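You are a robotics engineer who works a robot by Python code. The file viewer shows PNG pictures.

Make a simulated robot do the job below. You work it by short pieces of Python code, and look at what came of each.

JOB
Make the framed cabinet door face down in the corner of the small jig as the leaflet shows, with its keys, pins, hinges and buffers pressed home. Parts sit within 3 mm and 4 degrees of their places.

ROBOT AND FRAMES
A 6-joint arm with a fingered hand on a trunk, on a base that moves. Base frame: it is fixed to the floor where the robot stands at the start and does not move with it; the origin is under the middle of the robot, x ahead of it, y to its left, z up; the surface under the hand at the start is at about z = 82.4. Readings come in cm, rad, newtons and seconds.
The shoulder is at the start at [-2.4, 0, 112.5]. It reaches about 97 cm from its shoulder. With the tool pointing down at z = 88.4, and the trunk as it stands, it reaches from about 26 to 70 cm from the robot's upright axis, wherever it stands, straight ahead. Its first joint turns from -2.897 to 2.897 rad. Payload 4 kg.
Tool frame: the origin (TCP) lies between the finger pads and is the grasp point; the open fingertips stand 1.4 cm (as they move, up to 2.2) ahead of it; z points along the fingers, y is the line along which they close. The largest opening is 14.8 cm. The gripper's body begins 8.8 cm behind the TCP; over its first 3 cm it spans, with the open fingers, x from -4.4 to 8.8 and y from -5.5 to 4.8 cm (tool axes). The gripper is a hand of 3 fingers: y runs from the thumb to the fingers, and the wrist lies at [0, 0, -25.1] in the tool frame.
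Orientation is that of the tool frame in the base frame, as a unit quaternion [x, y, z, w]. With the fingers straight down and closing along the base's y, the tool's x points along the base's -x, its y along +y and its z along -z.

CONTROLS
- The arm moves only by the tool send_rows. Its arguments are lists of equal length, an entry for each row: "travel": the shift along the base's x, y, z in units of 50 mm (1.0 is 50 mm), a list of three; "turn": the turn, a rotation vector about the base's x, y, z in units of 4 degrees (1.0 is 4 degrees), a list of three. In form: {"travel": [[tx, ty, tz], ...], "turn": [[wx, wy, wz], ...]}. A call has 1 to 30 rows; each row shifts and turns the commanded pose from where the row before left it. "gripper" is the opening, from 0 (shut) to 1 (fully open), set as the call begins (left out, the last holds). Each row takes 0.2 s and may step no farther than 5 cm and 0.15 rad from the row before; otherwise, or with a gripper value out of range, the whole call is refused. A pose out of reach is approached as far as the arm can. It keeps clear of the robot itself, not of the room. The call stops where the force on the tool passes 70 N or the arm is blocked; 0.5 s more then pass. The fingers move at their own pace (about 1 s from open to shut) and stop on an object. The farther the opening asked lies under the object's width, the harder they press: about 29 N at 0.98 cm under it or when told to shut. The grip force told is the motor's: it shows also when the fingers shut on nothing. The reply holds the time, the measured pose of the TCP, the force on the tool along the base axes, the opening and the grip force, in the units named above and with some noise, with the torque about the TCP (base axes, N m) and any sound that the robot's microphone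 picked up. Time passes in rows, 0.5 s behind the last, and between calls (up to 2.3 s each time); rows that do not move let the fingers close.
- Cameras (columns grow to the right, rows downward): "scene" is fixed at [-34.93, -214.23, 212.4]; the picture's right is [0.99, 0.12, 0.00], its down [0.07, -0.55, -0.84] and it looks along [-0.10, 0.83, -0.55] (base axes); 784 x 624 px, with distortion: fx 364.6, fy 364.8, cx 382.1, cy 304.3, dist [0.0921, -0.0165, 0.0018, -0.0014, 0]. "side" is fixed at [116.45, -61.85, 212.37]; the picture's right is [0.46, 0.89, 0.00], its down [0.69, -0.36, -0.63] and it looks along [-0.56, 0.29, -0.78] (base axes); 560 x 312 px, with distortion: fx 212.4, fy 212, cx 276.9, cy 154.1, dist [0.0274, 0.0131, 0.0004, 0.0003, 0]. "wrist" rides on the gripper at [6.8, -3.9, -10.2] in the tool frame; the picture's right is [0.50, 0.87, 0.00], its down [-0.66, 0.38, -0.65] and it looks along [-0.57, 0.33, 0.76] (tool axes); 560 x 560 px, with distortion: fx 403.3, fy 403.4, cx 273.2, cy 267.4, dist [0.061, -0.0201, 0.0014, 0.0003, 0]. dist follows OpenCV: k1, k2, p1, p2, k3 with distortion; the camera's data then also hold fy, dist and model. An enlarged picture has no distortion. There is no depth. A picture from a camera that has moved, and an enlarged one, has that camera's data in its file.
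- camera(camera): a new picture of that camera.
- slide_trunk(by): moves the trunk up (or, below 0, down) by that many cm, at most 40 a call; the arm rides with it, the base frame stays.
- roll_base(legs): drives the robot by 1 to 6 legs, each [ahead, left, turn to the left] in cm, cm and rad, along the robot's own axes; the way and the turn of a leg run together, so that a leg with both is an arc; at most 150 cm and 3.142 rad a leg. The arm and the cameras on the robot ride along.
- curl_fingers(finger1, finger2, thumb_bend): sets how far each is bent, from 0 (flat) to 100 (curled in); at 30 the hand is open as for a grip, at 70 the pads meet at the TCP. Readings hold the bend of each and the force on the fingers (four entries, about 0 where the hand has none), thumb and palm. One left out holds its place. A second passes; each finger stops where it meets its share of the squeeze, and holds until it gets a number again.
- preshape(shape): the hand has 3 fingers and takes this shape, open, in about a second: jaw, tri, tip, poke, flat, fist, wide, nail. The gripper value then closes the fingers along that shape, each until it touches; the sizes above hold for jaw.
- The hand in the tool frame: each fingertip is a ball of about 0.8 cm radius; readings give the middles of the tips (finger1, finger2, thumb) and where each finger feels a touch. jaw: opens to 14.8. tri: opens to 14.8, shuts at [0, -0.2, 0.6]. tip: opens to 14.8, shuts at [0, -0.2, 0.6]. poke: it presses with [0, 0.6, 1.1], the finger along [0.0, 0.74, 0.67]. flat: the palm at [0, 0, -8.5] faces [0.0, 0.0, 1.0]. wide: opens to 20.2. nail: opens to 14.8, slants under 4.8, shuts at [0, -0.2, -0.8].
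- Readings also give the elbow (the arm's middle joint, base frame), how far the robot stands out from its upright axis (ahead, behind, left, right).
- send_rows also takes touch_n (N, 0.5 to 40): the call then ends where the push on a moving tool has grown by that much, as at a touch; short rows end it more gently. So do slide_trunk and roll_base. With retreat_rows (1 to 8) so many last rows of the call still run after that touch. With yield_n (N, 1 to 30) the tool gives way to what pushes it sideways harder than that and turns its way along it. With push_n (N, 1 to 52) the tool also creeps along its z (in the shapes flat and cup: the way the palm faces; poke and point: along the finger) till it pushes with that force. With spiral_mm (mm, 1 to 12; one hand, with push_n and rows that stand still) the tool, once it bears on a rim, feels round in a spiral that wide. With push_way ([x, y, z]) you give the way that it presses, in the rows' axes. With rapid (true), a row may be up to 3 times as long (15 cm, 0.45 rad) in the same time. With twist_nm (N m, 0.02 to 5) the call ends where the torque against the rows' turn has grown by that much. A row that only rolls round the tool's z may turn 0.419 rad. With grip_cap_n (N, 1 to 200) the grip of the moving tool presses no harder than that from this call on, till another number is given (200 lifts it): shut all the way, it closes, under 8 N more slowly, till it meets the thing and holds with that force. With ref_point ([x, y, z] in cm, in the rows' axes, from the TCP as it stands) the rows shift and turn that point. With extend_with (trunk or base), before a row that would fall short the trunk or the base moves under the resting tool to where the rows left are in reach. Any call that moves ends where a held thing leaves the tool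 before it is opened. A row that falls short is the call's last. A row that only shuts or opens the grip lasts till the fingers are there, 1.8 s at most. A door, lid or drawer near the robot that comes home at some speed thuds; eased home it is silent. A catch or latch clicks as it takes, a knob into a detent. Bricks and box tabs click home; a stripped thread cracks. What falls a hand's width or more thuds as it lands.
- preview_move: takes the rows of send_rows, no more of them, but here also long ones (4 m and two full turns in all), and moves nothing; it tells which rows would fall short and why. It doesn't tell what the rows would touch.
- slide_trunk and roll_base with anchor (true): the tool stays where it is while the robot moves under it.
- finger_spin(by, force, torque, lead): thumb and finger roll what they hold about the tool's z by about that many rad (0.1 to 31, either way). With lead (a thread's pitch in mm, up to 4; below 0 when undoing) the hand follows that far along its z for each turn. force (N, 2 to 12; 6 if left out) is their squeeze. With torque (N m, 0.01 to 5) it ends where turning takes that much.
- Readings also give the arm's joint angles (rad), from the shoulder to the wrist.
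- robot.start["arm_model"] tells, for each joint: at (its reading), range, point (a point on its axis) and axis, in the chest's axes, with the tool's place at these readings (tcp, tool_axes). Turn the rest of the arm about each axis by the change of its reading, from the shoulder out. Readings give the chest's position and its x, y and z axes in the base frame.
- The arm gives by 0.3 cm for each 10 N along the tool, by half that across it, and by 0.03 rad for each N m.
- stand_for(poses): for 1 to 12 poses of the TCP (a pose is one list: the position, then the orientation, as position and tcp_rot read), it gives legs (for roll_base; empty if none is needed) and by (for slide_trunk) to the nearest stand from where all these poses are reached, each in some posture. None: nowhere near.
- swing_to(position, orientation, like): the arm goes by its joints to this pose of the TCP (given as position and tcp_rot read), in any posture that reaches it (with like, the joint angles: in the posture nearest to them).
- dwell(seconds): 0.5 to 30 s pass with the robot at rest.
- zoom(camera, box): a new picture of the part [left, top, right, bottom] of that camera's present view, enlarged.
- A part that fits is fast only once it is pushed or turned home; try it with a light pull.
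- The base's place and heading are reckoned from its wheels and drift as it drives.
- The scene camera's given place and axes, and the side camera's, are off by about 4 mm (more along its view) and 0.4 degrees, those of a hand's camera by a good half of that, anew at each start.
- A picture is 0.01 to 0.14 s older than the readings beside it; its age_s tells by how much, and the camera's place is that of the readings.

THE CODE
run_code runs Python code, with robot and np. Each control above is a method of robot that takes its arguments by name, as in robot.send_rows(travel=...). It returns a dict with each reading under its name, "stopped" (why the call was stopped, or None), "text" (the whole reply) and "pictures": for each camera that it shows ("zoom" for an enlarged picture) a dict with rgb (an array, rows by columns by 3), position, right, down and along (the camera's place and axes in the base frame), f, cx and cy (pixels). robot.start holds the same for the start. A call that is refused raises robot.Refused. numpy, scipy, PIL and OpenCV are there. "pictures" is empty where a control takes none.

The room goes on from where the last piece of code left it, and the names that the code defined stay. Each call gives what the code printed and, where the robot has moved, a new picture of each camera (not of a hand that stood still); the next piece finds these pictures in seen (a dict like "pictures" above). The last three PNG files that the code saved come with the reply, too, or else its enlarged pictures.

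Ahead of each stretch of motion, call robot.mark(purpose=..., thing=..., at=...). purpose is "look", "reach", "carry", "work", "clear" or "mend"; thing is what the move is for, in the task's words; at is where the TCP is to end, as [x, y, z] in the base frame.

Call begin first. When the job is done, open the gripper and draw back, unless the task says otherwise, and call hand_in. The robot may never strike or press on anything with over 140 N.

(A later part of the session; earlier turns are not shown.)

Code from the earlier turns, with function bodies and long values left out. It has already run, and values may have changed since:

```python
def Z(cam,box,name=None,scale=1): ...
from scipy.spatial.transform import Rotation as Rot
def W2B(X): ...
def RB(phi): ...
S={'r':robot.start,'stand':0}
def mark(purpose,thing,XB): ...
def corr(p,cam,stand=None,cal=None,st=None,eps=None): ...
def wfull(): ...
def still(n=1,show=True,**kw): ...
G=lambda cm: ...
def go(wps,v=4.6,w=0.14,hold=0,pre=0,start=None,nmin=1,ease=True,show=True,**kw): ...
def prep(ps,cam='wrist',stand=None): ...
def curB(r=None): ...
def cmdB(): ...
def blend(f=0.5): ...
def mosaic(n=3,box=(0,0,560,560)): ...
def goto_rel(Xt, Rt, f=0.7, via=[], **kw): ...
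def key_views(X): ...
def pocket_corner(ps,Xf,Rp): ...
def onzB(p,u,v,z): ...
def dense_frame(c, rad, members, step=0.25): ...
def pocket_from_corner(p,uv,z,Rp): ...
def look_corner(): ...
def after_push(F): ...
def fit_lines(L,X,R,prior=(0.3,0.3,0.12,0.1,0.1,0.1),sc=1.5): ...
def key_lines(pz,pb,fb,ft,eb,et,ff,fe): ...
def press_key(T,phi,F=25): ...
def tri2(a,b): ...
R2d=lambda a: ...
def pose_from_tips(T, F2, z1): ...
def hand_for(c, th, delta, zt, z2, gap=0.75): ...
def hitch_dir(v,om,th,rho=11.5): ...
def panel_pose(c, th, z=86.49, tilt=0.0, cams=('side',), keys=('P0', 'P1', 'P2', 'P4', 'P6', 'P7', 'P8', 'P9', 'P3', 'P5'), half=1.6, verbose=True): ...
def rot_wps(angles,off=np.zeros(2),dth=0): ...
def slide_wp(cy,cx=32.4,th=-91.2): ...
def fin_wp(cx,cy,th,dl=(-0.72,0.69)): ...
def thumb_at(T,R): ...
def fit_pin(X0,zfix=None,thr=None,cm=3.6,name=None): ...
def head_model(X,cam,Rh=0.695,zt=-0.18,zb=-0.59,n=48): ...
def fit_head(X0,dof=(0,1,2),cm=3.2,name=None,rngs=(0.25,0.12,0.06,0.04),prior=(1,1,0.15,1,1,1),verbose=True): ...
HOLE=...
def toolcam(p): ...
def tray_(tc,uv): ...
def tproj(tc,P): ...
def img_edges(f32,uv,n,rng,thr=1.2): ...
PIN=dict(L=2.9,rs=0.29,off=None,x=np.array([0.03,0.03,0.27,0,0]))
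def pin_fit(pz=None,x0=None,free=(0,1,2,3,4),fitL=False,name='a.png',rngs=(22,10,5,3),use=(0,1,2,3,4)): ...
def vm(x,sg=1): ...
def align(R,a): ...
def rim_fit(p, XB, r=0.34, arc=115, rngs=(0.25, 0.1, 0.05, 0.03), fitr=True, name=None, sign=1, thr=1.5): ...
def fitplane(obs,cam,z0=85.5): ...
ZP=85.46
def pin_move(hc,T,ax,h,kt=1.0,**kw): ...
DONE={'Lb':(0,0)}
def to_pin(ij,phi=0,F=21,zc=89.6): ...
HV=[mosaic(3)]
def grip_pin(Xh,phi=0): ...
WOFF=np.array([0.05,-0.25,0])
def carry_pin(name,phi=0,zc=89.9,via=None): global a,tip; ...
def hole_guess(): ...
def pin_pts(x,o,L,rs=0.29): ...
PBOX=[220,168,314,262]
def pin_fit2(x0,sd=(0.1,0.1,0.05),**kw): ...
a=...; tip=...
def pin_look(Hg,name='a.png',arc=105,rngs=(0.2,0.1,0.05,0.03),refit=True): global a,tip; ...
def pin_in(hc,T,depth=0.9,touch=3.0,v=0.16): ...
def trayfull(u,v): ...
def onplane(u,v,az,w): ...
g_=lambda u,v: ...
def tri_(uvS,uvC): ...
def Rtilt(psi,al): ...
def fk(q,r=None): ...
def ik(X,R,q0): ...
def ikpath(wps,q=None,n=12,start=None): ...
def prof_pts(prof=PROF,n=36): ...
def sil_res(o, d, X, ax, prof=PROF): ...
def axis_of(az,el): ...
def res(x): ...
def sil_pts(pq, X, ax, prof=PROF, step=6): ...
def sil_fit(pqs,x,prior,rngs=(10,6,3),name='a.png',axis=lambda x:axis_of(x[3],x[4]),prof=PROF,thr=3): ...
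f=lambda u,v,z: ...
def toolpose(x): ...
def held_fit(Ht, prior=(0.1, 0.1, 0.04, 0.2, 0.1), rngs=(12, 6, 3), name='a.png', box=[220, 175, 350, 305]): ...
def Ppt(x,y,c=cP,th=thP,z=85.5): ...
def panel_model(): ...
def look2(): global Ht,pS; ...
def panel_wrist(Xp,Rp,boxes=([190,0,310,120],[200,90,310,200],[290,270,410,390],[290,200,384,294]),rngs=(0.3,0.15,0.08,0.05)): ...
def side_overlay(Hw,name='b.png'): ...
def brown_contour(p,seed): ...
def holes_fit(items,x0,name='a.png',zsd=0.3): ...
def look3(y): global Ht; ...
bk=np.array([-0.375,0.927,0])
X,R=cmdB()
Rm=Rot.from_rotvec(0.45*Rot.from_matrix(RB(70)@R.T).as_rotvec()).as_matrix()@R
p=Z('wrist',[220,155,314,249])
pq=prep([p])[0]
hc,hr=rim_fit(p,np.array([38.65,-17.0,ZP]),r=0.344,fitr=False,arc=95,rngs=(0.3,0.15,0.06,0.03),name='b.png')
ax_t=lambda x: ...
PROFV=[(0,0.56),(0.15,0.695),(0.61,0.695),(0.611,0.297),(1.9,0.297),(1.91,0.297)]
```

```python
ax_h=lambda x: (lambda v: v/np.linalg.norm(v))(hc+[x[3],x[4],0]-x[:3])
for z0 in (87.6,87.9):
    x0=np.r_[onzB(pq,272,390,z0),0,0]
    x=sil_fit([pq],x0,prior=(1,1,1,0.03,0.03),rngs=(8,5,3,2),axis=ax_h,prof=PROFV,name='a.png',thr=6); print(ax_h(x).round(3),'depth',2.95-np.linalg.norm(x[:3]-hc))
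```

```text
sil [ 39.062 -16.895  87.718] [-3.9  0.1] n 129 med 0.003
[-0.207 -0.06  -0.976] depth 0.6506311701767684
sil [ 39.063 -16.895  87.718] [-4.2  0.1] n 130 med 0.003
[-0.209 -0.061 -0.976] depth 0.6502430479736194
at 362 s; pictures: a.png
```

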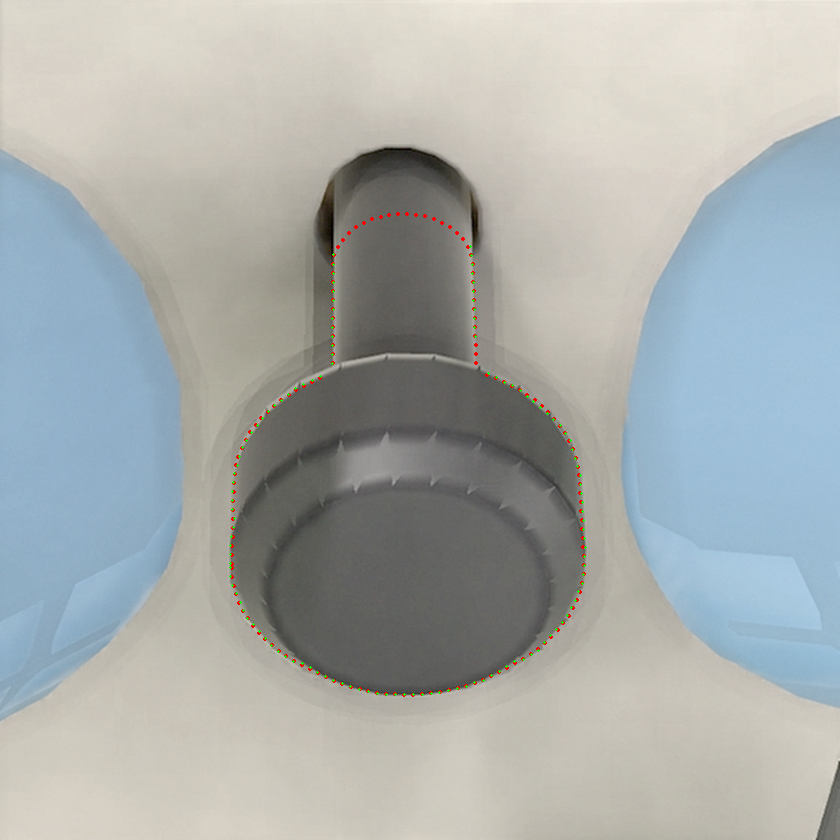

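```python
Xt=np.r_[x[:2],89.35]-RB(70)@np.array([-0.02,0.08,0])
mark('work','pin',np.r_[hc[:2],87.45])
goto_rel(Xt,70,f=1.0,v=0.4,hold=1,gripper=0,grip_cap_n=12)
X,R=cmdB(); Xm,_=curB(); tgt=np.r_[hc[:2],0]-RB(70)@np.array([-0.02,0.08,0]); d=np.r_[(tgt-Xm)[:2],0]; print('d',d)
go([(X+d,R)],v=0.1,pre=4,ease=False,push_n=3,push_way=[0,0,-1])
p=Z('wrist',[200,130,340,270],'a.png',1.2)
```

```text
t 363.1 stop None | B [ 39.12 -16.82  89.4 ] phi 69.95 zax [-0.002 -0.004 -1.   ]  err [-0.03  0.21 -0.02] [-4.   1.3 -1. ] F [ 0.8 -0.4 -0.3] T [-0.01 -0.01 -0.03] w 0.0 gf 12.4
   tips [[0.69, 0.3, 0.76], [-0.62, 0.28, 0.65], [0.09, -0.7, 0.65]] ff [0.0, 0.1, 0.0, 0.0, 0.0, 0.0] bend [70.0, 70.0, 70.0] q [-0.272, 0.527, 0.0, 1.841, -0.066, 0.648, -0.895]
d [-0.51755347 -0.28011518  0.        ]
t 365.2 stop None | B [ 38.68 -17.08  89.24] phi 70.00 zax [ 0.    -0.003 -1.   ]  F [-0.5  0.6  2.4] T [ 0.02 -0.    0.01] w 0.0 gf 12.1
   tips [[0.46, 0.31, 0.67], [-0.62, 0.28, 0.65], [-0.06, -0.6, 0.63]] ff [0.0, 0.0, 0.0, 0.0, 0.1, 0.1] bend [70.0, 70.0, 70.0] q [-0.269, 0.524, 0.0, 1.862, -0.066, 0.63, -0.899]
at 365 s; pictures: scene, wrist, side, a.png
```

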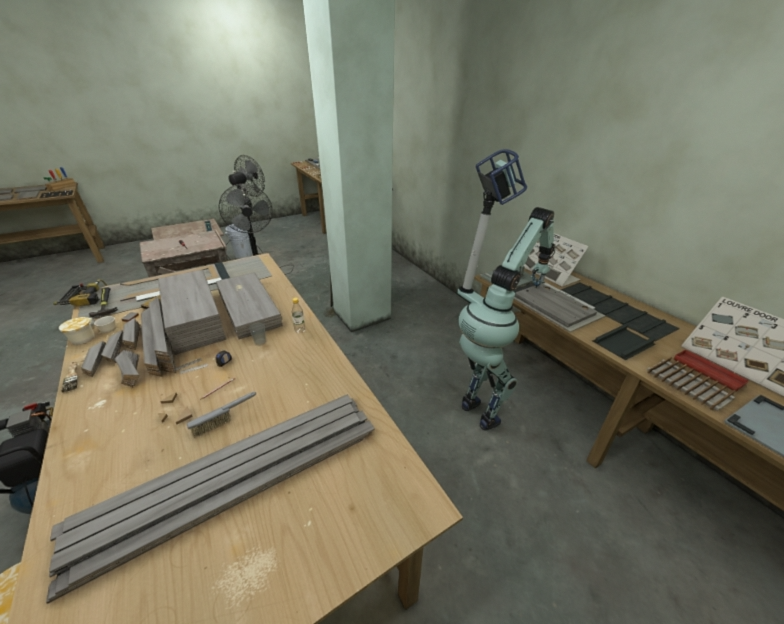

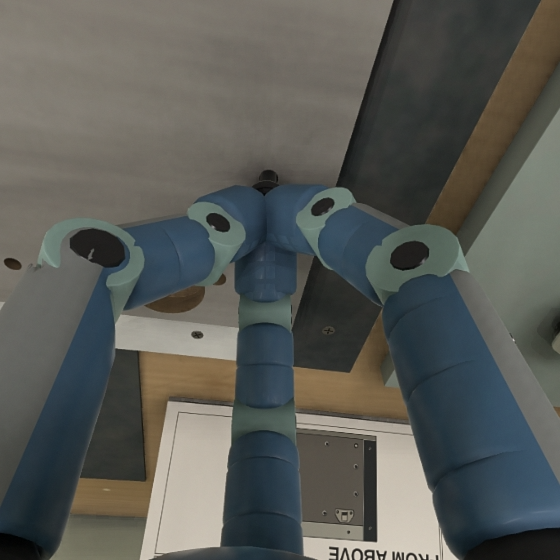

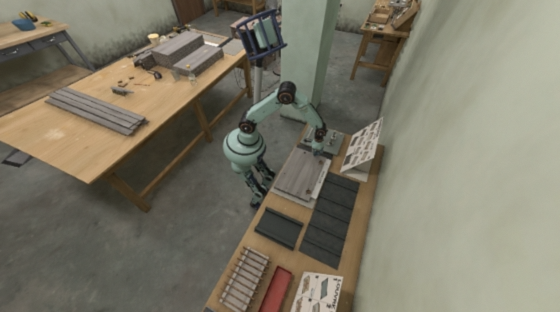

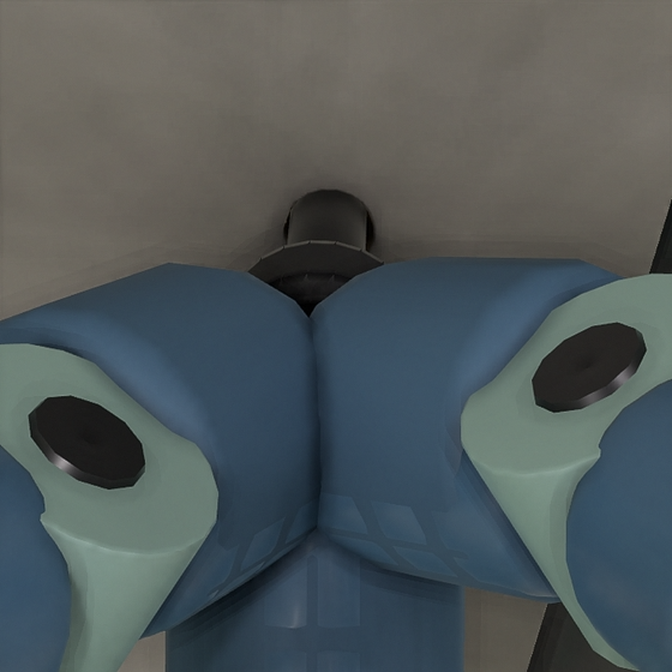

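```python
X,R=cmdB()
r=go([(X+[-0.02,0.08,0],R)],nmin=1,hold=9,push_n=25,push_way=[0,0,-1])
p=Z('wrist',[200,130,340,270],'a.png',1.2)
```

```text
t 367.7 stop None | B [ 38.71 -17.    87.56] phi 69.92 zax [ 0.004  0.001 -1.   ]  F [-1.4  3.1 25.6] T [0.05 0.07 0.01] w 0.0 gf 5.1
   tips [[0.38, 0.29, 0.5], [-0.62, 0.28, 0.65], [0.06, -0.73, 0.58]] ff [45.2, 0.1, 0.0, 0.1, 0.0, 0.0] bend [71.0, 70.0, 70.0] q [-0.269, 0.56, 0.0, 1.862, -0.065, 0.59, -0.897]
   >> mean force: [-1.68, 1.75, 15.76]
   >> touch: [[0.17, -0.11, 1.05], -, -]
   >> heard: snap
at 368 s; pictures: scene, wrist, side, a.png
```

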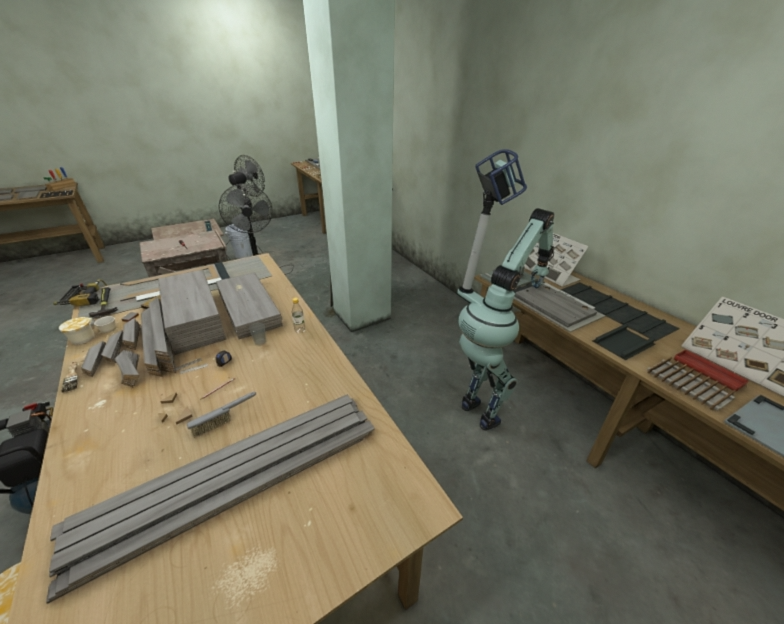

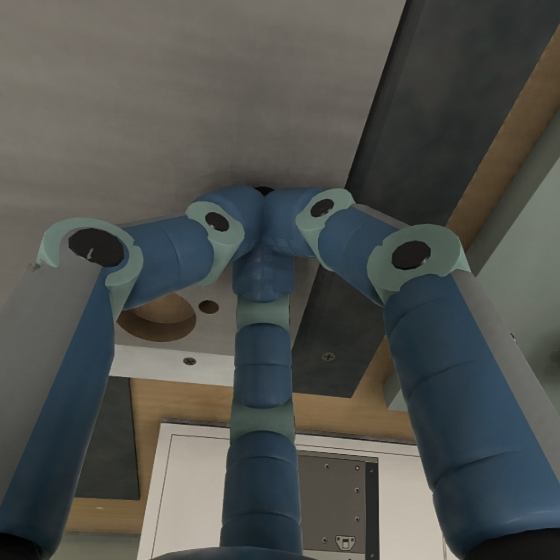

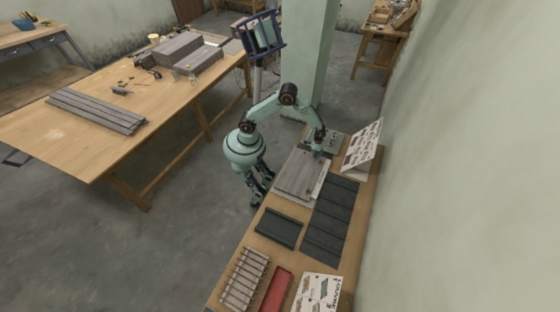

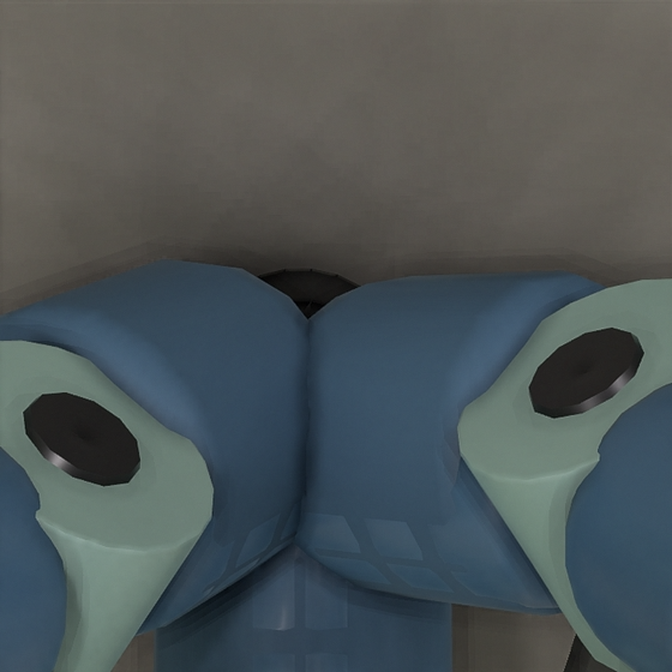

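```python
DONE['La']=(1,0)
Xh,info=to_pin((0,1),phi=70,F=25)
HV.append(mosaic(3))
```

```text
t 369.9 stop None | B [32.89  2.46 87.72] phi 69.89 zax [-0.    -0.006 -1.   ]  err [-0.11 -0.12  0.02] [-6.2  0.5 -2. ] F [-0.3 -0.2 -0.4] T [0.02 0.05 0.01] w 2.93 gf 0.0
   tips [[1.92, 1.06, 0.5], [-1.92, 1.16, 0.65], [-0.03, -2.14, 0.62]] ff [0.0, 0.0, 0.1, 0.1, 0.2, 0.0] bend [62.0, 63.0, 62.0] q [-0.668, 0.642, 0.0, 1.719, -0.138, 0.684, -0.447]
fit n 34 inl 34 med 0.002 X [33.17   2.789 85.185] yaw 0.00 normal [0. 0. 1.]
at 370 s; pictures: scene, wrist, side, a.png
```

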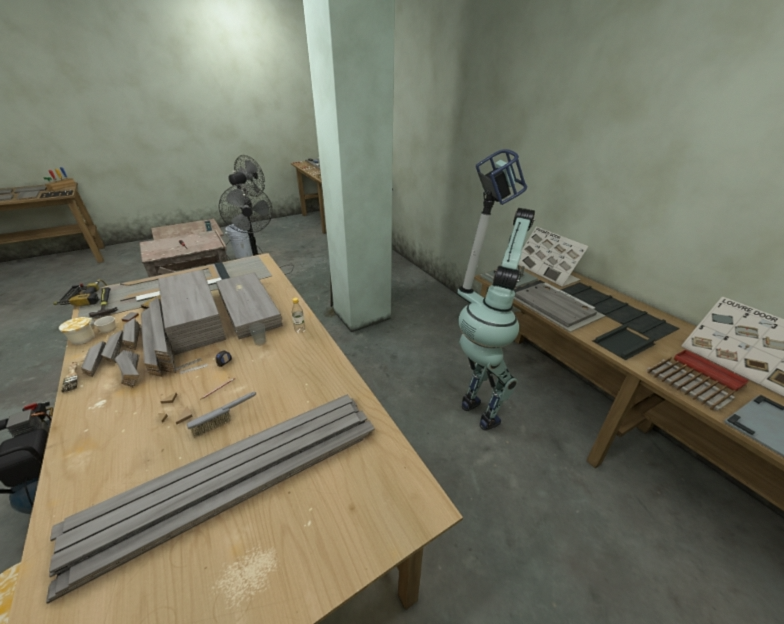

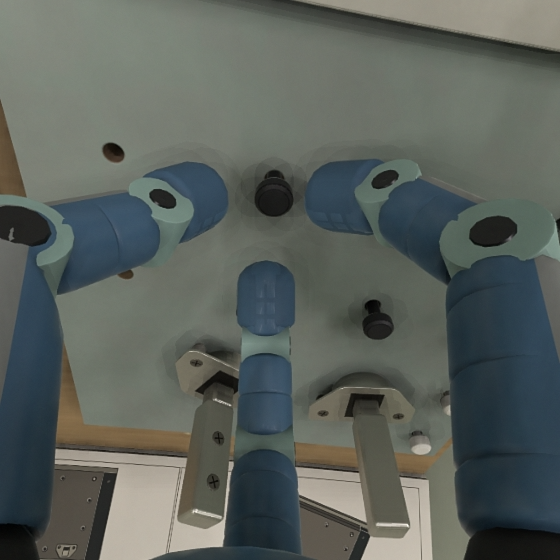

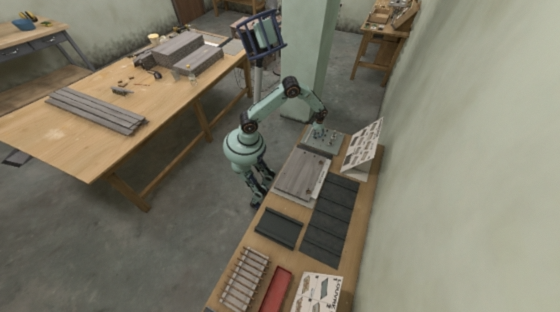

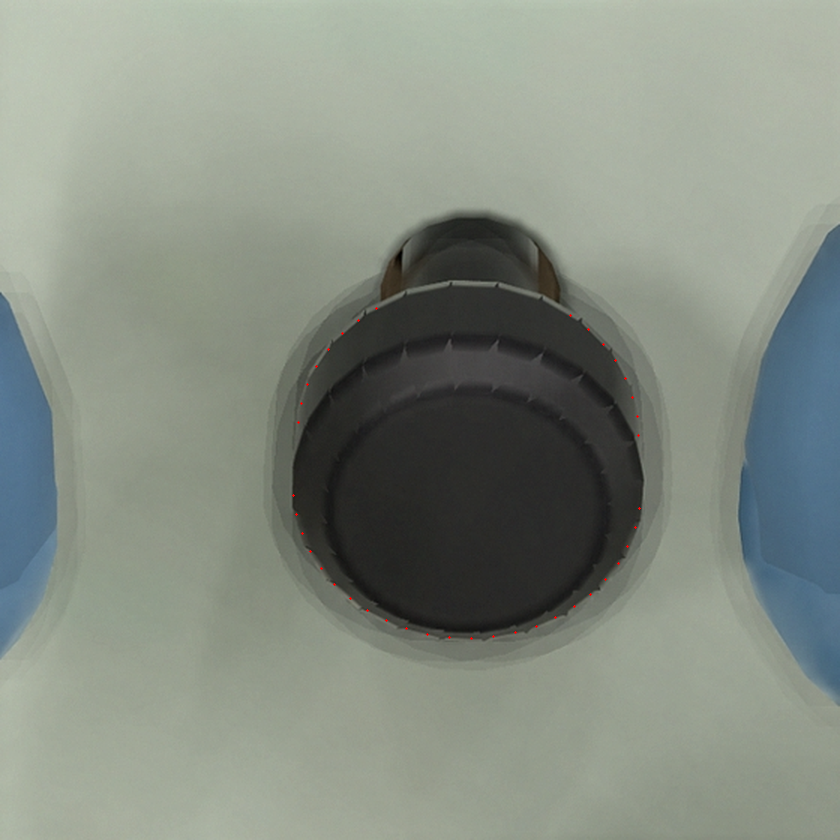

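```python
def onray(Xh,z):
    cam=W2B(corr(wfull(),'wrist')['position']); return cam+(Xh-cam)*(cam[2]-z)/(cam[2]-Xh[2])
def near_pin(Xh,phi):
    Xh=onray(Xh,0.5*Xh[2]+0.5*85.32); R=RB(phi); Xt=Xh+[0,0,0.33]-R@np.array([-0.02,0.08,0])
    goto_rel(Xt,phi,f=1.0,via=[Xt+[0,0,1.0]],v=[1.2,0.6],gripper=G(2.2),show=False)
    X2,info=fit_head(Xh,name='a.png',rngs=(0.25,0.12,0.06,0.04),prior=(1,1,0.1,1,1,1)); X,R=curB(); e=R.T@(X2-X); print('at',X.round(2),'head in tool',e.round(2)); return X2,e
Xh,e=near_pin(Xh,70)
```

```text
fit n 30 inl 30 med 0.002 X [33.043  2.77  85.308] yaw 0.00 normal [0. 0. 1.]
at [33.08  2.69 85.7 ] head in tool [0.06 0.07 0.39]
at 371 s; pictures: scene, wrist, side, a.png
```

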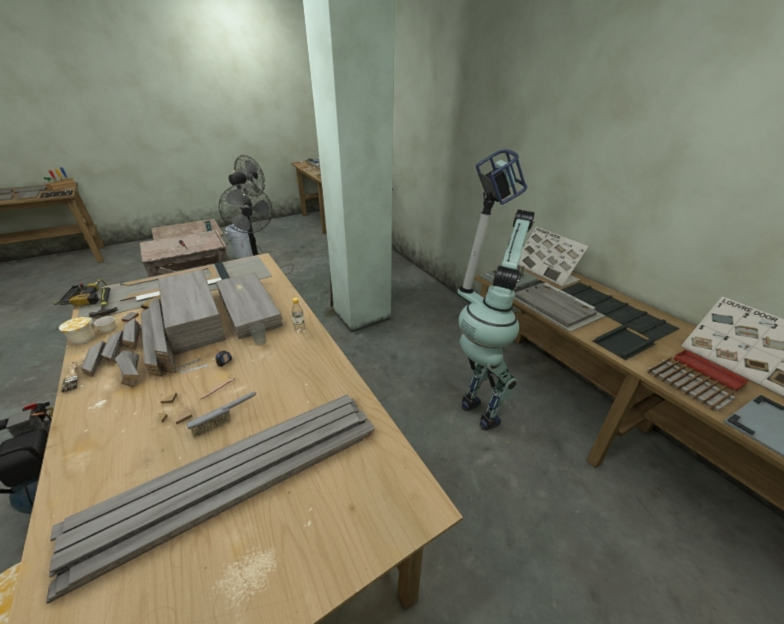

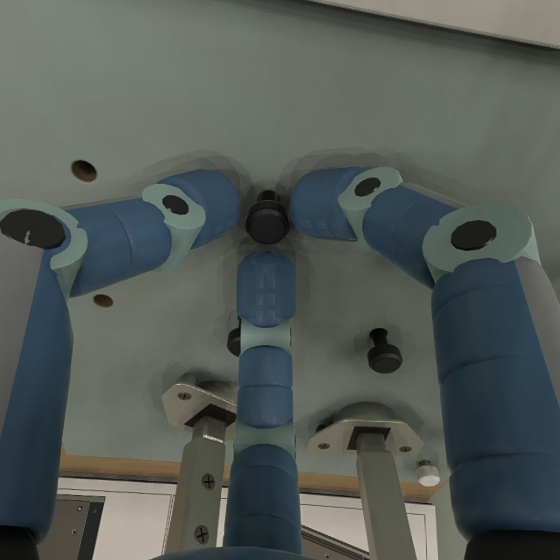

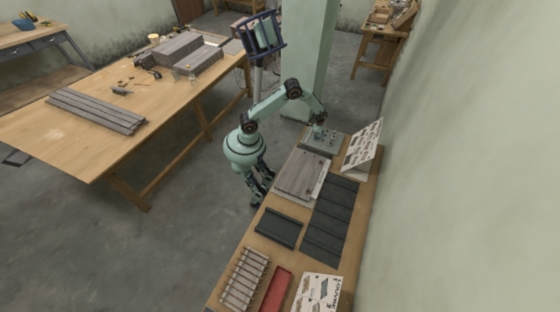

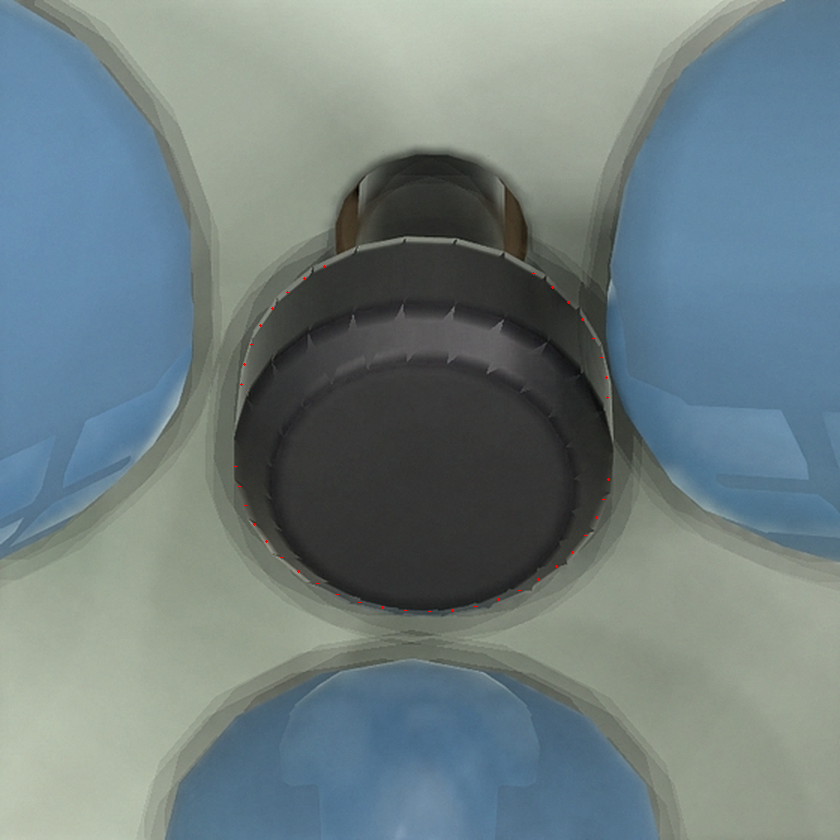

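```python
def carry_pin(name,phi=0,zc=90.1,via=None,h=1.0,woff=WOFF,z0=0.3):
    global tip,a
    X,R=cmdB(); H=HOLE[name]+woff; Xt=np.r_[H[:2],ZP+2.8+z0+h]-RB(phi)@np.array([-0.03,0.1,0])
    mark('carry','pin',Xt-[0,0,h+0.7]); d=(np.r_[via[0],0] if via else Xt)-X; d[2]=0; d/=np.linalg.norm(d); d2=Xt-(np.r_[via[-1],0] if via else X); d2[2]=0; d2/=np.linalg.norm(d2)
    wp=[(X+[0,0,1.7],R),(np.r_[(X+0.8*d)[:2],zc-0.8],R),(np.r_[(X+3*d)[:2],zc],R)]+[(np.r_[v,zc],phi) for v in (via or [])]+[(np.r_[(Xt-2*d2)[:2],zc],phi),(Xt,phi)]
    go(wp,v=[0.9,1.8,3.0]+[4.4]*(len(wp)-4)+[1.5],hold=1)
    blend(0.5)
    x0=np.r_[np.mean(S['r']['fingertips'],0)[:2]+[-0.05,0.125],z0,0,0]
    x,tip,a,e,K=pin_fit2(x0,sd=(0.1,0.1,0.06),name='b.png',rngs=(30,16,8,4,3)); PIN['x']=x[:5].copy()
def grip_carry(name,phi,**kw):
    r=still(3,gripper=0,grip_cap_n=7)
    if min(r['finger forces'][i] for i in (0,1,4))<2.0: print('weak grip'); return None
    carry_pin(name,phi,**kw); hg=hole_guess(); print(hg); return pin_look(hg,refit=False)
hc,T,ax=grip_carry('Ha',70)
```

```text
t 372.4 stop None | B [33.07  2.68 85.71] phi 70.02 zax [-0.    -0.004 -1.   ]  err [-0.07 -0.07  0.14] [-5.1  0.4  0.1] F [-0.7 -0.3 -0.2] T [-0.01 -0.02  0.  ] w 0.98 gf 4.6
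   tips [[1.28, 0.84, 0.59], [-1.05, 0.54, 0.54], [0.02, -1.22, 0.59]] ff [4.6, 3.8, 0.0, 0.0, 4.5, 0.0] bend [67.0, 68.0, 67.0] q [-0.663, 0.689, 0.0, 1.703, -0.14, 0.651, -0.447]
   >> mean force: [0.02, -0.23, 0.27]
   >> touch: [[0.67, 0.43, 0.71], [-0.48, 0.32, 0.58], [0.07, -0.71, 0.51]]
t 375.5 stop None | B [ 44.88 -27.4   89.47] phi 70.01 zax [-0.008  0.    -1.   ]  err [ 0.15 -0.   -0.09] [0.2 7.9 0.1] F [ 0.2  0.2 -0.2] T [-0.    0.01 -0.03] w 0.96 gf 5.5
   tips [[1.33, 0.7, 0.64], [-1.05, 0.54, 0.54], [0.02, -1.22, 0.59]] ff [5.4, 3.8, 0.0, 0.0, 5.6, 0.1] bend [67.0, 68.0, 68.0] q [-0.045, 0.599, 0.0, 1.682, -0.007, 0.735, -1.168]
   >> touch: [[0.79, 0.39, 0.62], [-0.51, 0.25, 0.53], [0.13, -0.59, 0.58]]
head [0.074 0.145 0.306] tilt deg [-1.8  0.5] L 2.800 rs 0.297 tip [-0.014  0.167  3.104] res [0.37, 0.98, 0.15, 0.36, None]
brown px 7317 248 353 258 345
[ 44.88255103 -27.22633209  85.46      ]
rim [ 44.892 -27.226   0.344] n 47 inl 47
hole-tip [-0.035  0.023 -0.905] axis [ 0.024 -0.003 -1.   ]
at 376 s; pictures: scene, wrist, side, b.png, a.png
```

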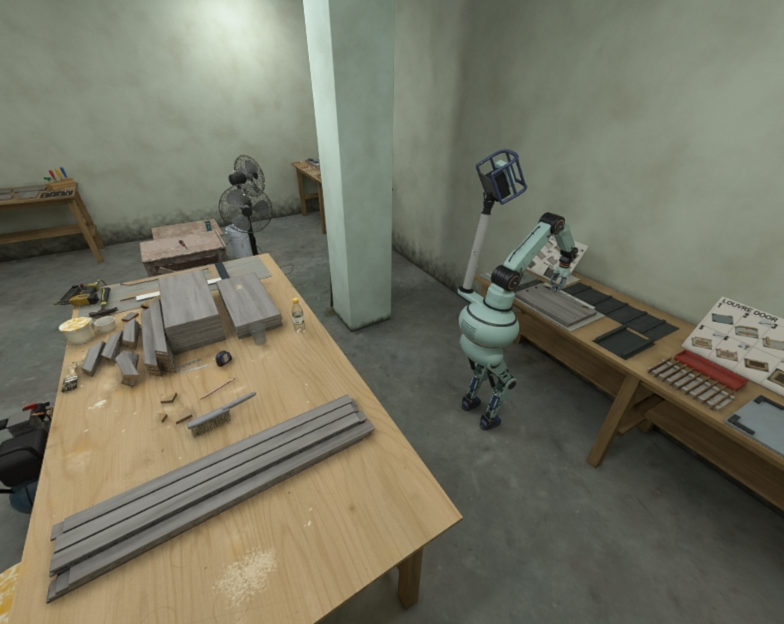

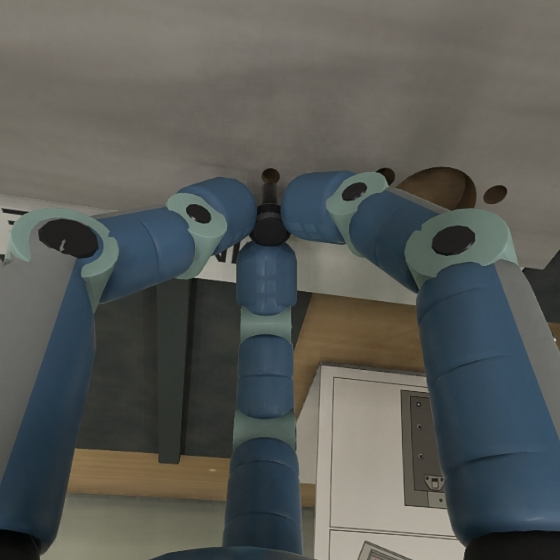

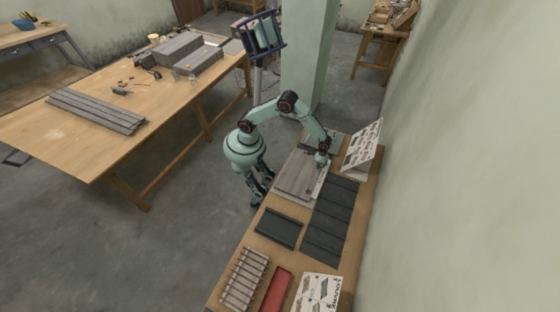

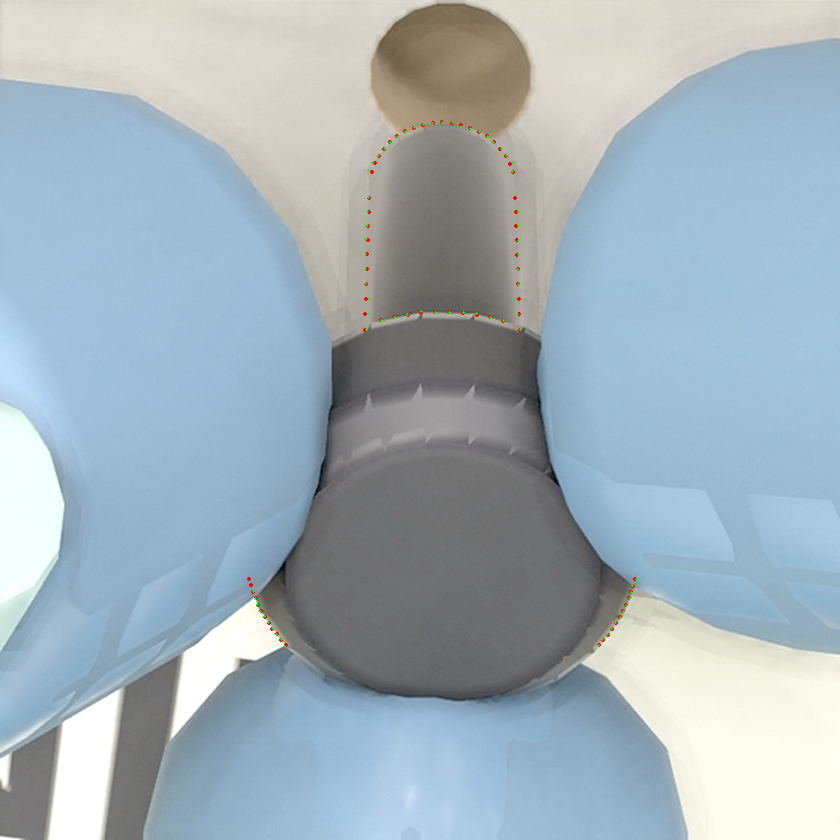

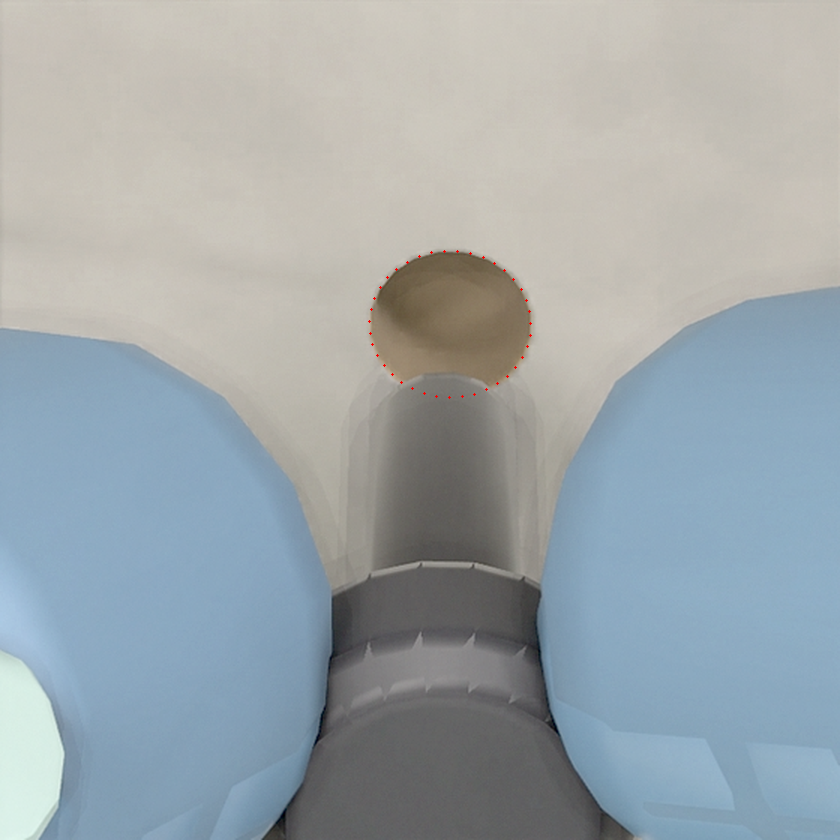

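```python
pin_move(hc,T,ax,0.25,kt=0,v=0.3,touch_n=1.5)
hc,T,ax=pin_look(hc,arc=70,rngs=(0.15,0.06,0.03))
```

```text
t 376.6 stop None | B [ 44.74 -27.31  88.93] phi 69.97 zax [-0.006 -0.    -1.   ]  err [-0.02  0.09  0.06] [-0.4  2.  -0.6] F [-0.1 -0.5  0.2] T [ 0.   -0.01  0.01] w 1.0 gf 5.4
   tips [[1.2, 0.7, 0.67], [-1.05, 0.54, 0.54], [0.02, -1.22, 0.59]] ff [5.6, 3.8, 0.0, 0.0, 5.7, 0.0] bend [67.0, 68.0, 68.0] q [-0.047, 0.607, 0.0, 1.686, -0.007, 0.721, -1.164]
   >> touch: [[0.75, 0.5, 0.58], [-0.5, 0.34, 0.5], [0.08, -0.58, 0.62]]
head [0.037 0.16  0.37 ] tilt deg [-1.7  0.5] L 2.800 rs 0.297 tip [-0.045  0.184  3.168] res [0.33, 0.41, 0.23, 0.5, None]
rim [ 44.83  -27.144   0.344] n 47 inl 47
hole-tip [ 0.005  0.011 -0.305] axis [ 0.025 -0.002 -1.   ]
at 377 s; pictures: scene, wrist, side, a.png
```

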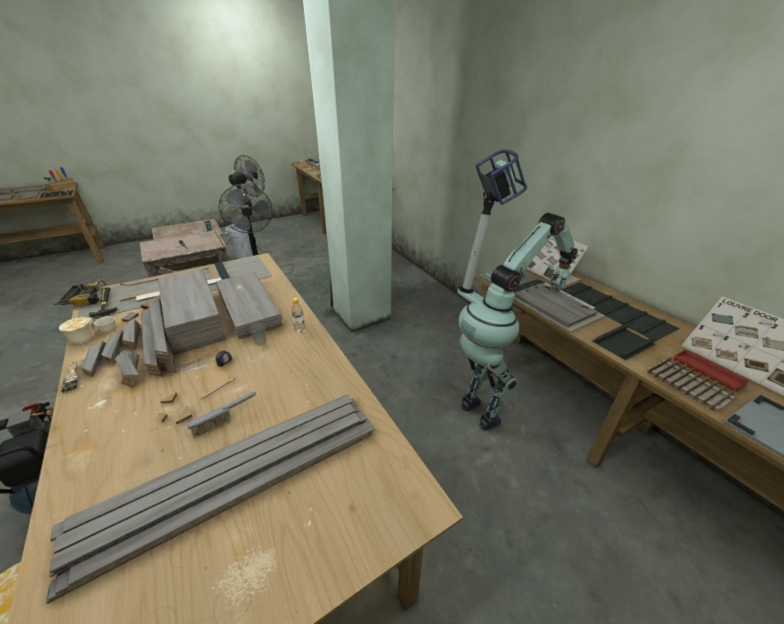

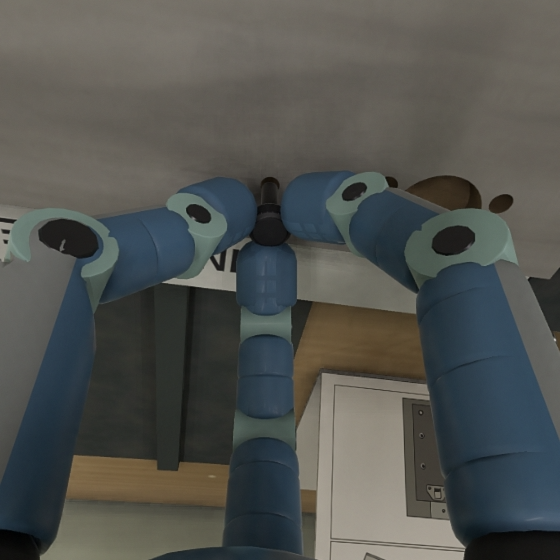

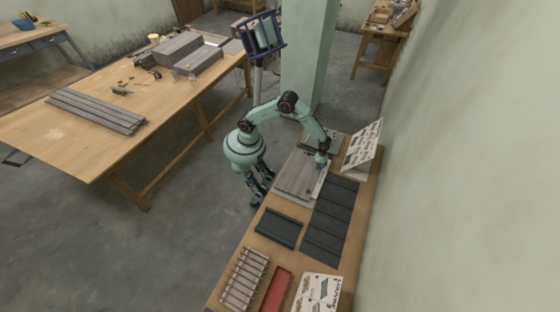

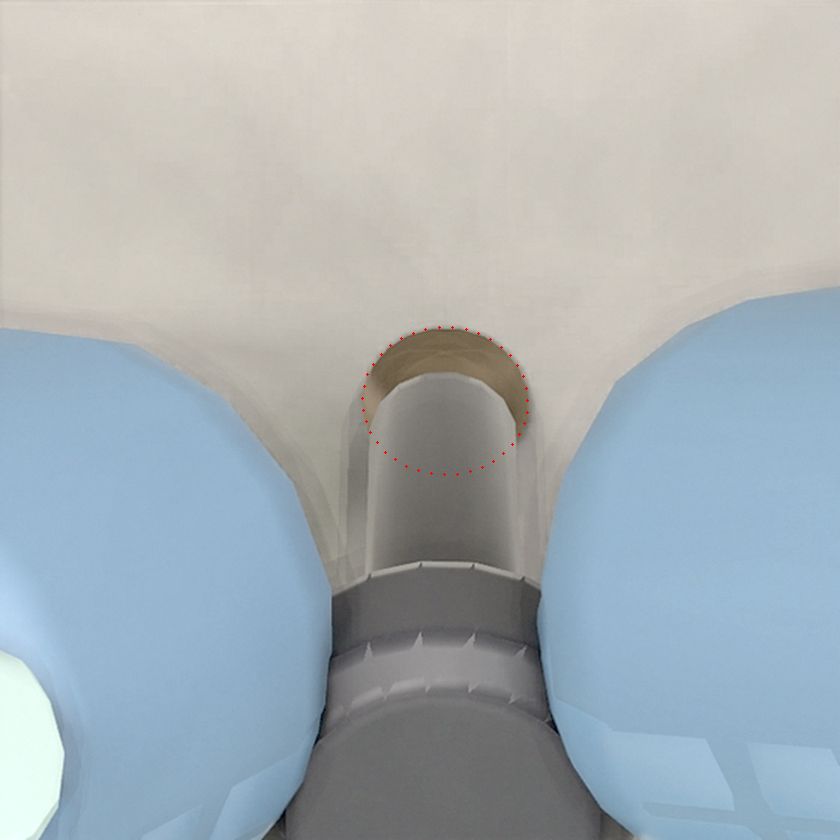

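```python
def pin_enter(hc,T,depth=0.25,touch=1.8):
    X,R=cmdB(); d=hc-T; h=-d[2]; l=np.r_[d[:2],0]
    wp=([(X+l+[0,0,-max(0.0,h-0.22)],R)] if np.linalg.norm(l)>0.04 else [])+[(X+l+[0,0,-h-depth],R)]
    r=go(wp,v=0.13,touch_n=touch,ease=False); return pin_check()
def pin_check():
    pz=robot.zoom(camera='wrist',box=PBOX)['pictures']['zoom']
    x,tp,a_,e,K=pin_fit(pz,x0=PIN['x'],sd=(0.1,0.1,0.02),use=(1,2,3),name='a.png',rngs=(14,8,4,3)); Xm,Rm=curB(); dep=ZP-(Xm+Rm@tip)[2]
    dv=tproj(toolcam(pz),x[:3])-tproj(toolcam(pz),PIN['x'][:3]); print('depth %.2f'%dep,'head moved px',dv.round(1)); return dep,dv
dep,dv=pin_enter(hc,T)
```

```text
t 377.9 stop None | B [ 44.61 -27.34  88.42] phi 69.96 zax [-0.008  0.    -1.   ]  err [-0.15  0.05  0.11] [ 0.2  3.7 -0.8] F [ 0.6 -0.7  0.1] T [ 0.02 -0.04  0.  ] w 1.01 gf 6.7
   tips [[1.2, 0.7, 0.67], [-1.05, 0.54, 0.54], [0.02, -1.22, 0.59]] ff [6.2, 5.2, 0.0, 0.0, 6.6, 0.0] bend [67.0, 69.0, 67.0] q [-0.047, 0.618, 0.0, 1.686, -0.009, 0.712, -1.164]
   >> touch: [[0.79, 0.39, 0.49], [-0.49, 0.32, 0.5], [0.04, -0.61, 0.66]]
head [0.    0.162 0.37 ] tilt deg [-0.2 -0.2] L 2.800 rs 0.297 tip [-0.01   0.154  3.17 ] res [None, 0.1, 0.2, 0.36, None]
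depth 0.21 head moved px [-3.1  5.1]
at 378 s; pictures: scene, wrist, side, a.png
```

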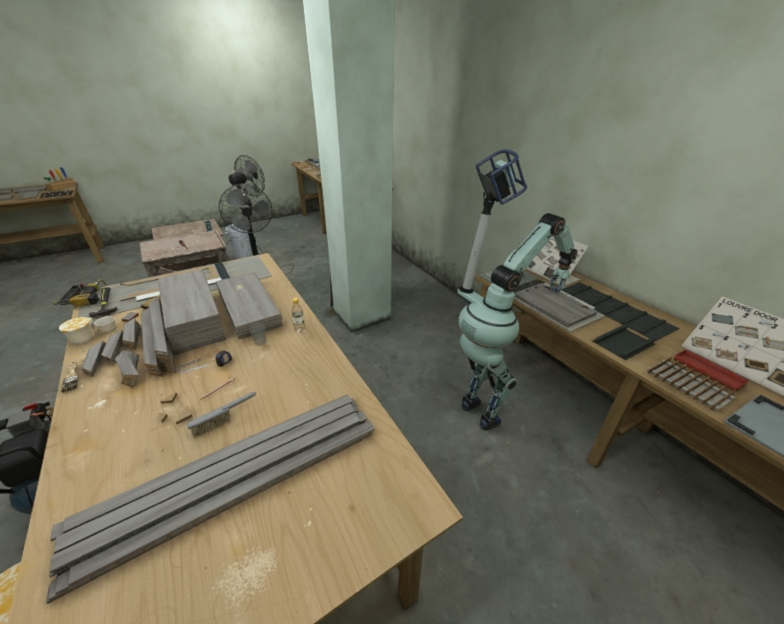

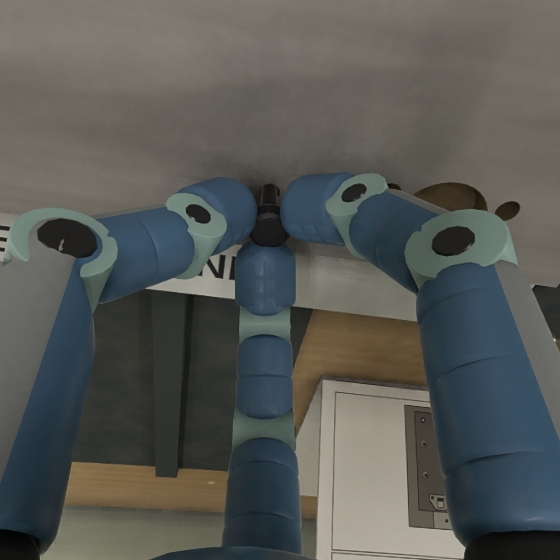

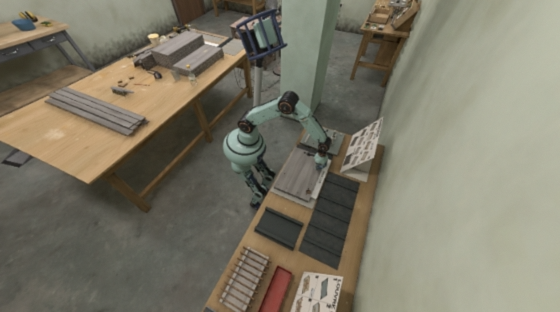

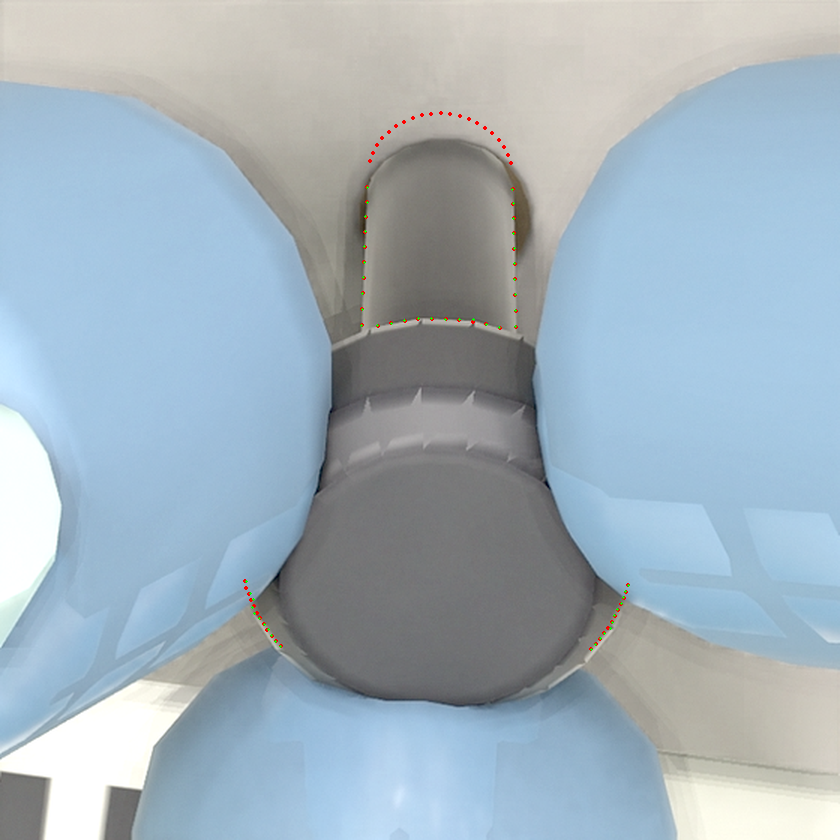

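```python
def pin_seat(dep,to=0.8,lat=(0,0)):
    X,R=cmdB(); go([(X+[lat[0],lat[1],-(to-dep)],R)],v=0.14,touch_n=2.5,ease=False); return pin_check()
def pin_release(phi):
    X,R=cmdB(); Xm,_=curB(); mark('work','pin',np.r_[Xm[:2],87.45])
    go([(np.r_[X[:2],X[2]+1.5],phi)],v=0.8,pre=1,gripper=G(1.8),show=False)
    X,R=curB(); p=Z('wrist',[220,150,314,244]); pq=prep([p])[0]
    r=rim_fit(p,np.r_[hc[:2],ZP],r=0.344,fitr=False,arc=95,rngs=(0.25,0.12,0.06,0.03)); h=r[0]
    Xh,info=fit_head(np.r_[h[:2],87.62],name='b.png',rngs=(0.3,0.15,0.08,0.04),prior=(1,1,0.05,1,1,1))
    print('lean',(Xh-h)[:2].round(2),'hole in tool',(R.T@(h-X)).round(2),'head in tool',(R.T@(Xh-X)).round(2)); return h,Xh
dep,dv=pin_seat(dep,lat=(0.03,0.02))
if S['r']['grip_width']>0.7 and dep>0.5: hc,Xh=pin_release(70)
```

```text
t 379.6 stop stopped in row 5: the force on the tool changed by as much as was asked; the commanded pose now lies on the row's line, as far along as the tool got | B [ 44.8  -27.37  87.93] phi 69.95 zax [-0.006  0.001 -1.   ]  F [-0.1 -0.4  1.5] T [ 0.03 -0.01 -0.03] w 1.05 gf 6.8
   tips [[1.16, 0.72, 0.55], [-1.05, 0.54, 0.54], [0.02, -1.22, 0.59]] ff [6.6, 4.9, 0.0, 0.0, 6.7, 0.0] bend [67.0, 68.0, 67.0] q [-0.047, 0.627, 0.0, 1.686, -0.007, 0.703, -1.164]
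   >> touch: [[0.71, 0.33, 0.46], [-0.5, 0.21, 0.56], [0.12, -0.63, 0.48]]
   >> stopped in row 5: the force on the tool changed by as much as was asked; the commanded pose now lies on the row's line, as far along as the tool got
head [-0.002  0.14   0.274] tilt deg [-0.5  1.3] L 2.800 rs 0.297 tip [-0.027  0.203  3.073] res [None, 0.17, 0.44, 0.25, None]
depth 0.70 head moved px [-7.2 14.5]
rim [ 44.877 -27.16    0.344] n 47 inl 46
fit n 30 inl 30 med 0.004 X [ 44.855 -27.181  87.605] yaw 0.00 normal [0. 0. 1.]
lean [-0.02 -0.02] hole in tool [0.11 0.1  3.85] head in tool [0.12 0.07 1.7 ]
at 381 s; pictures: scene, wrist, side, a.png, b.png
```

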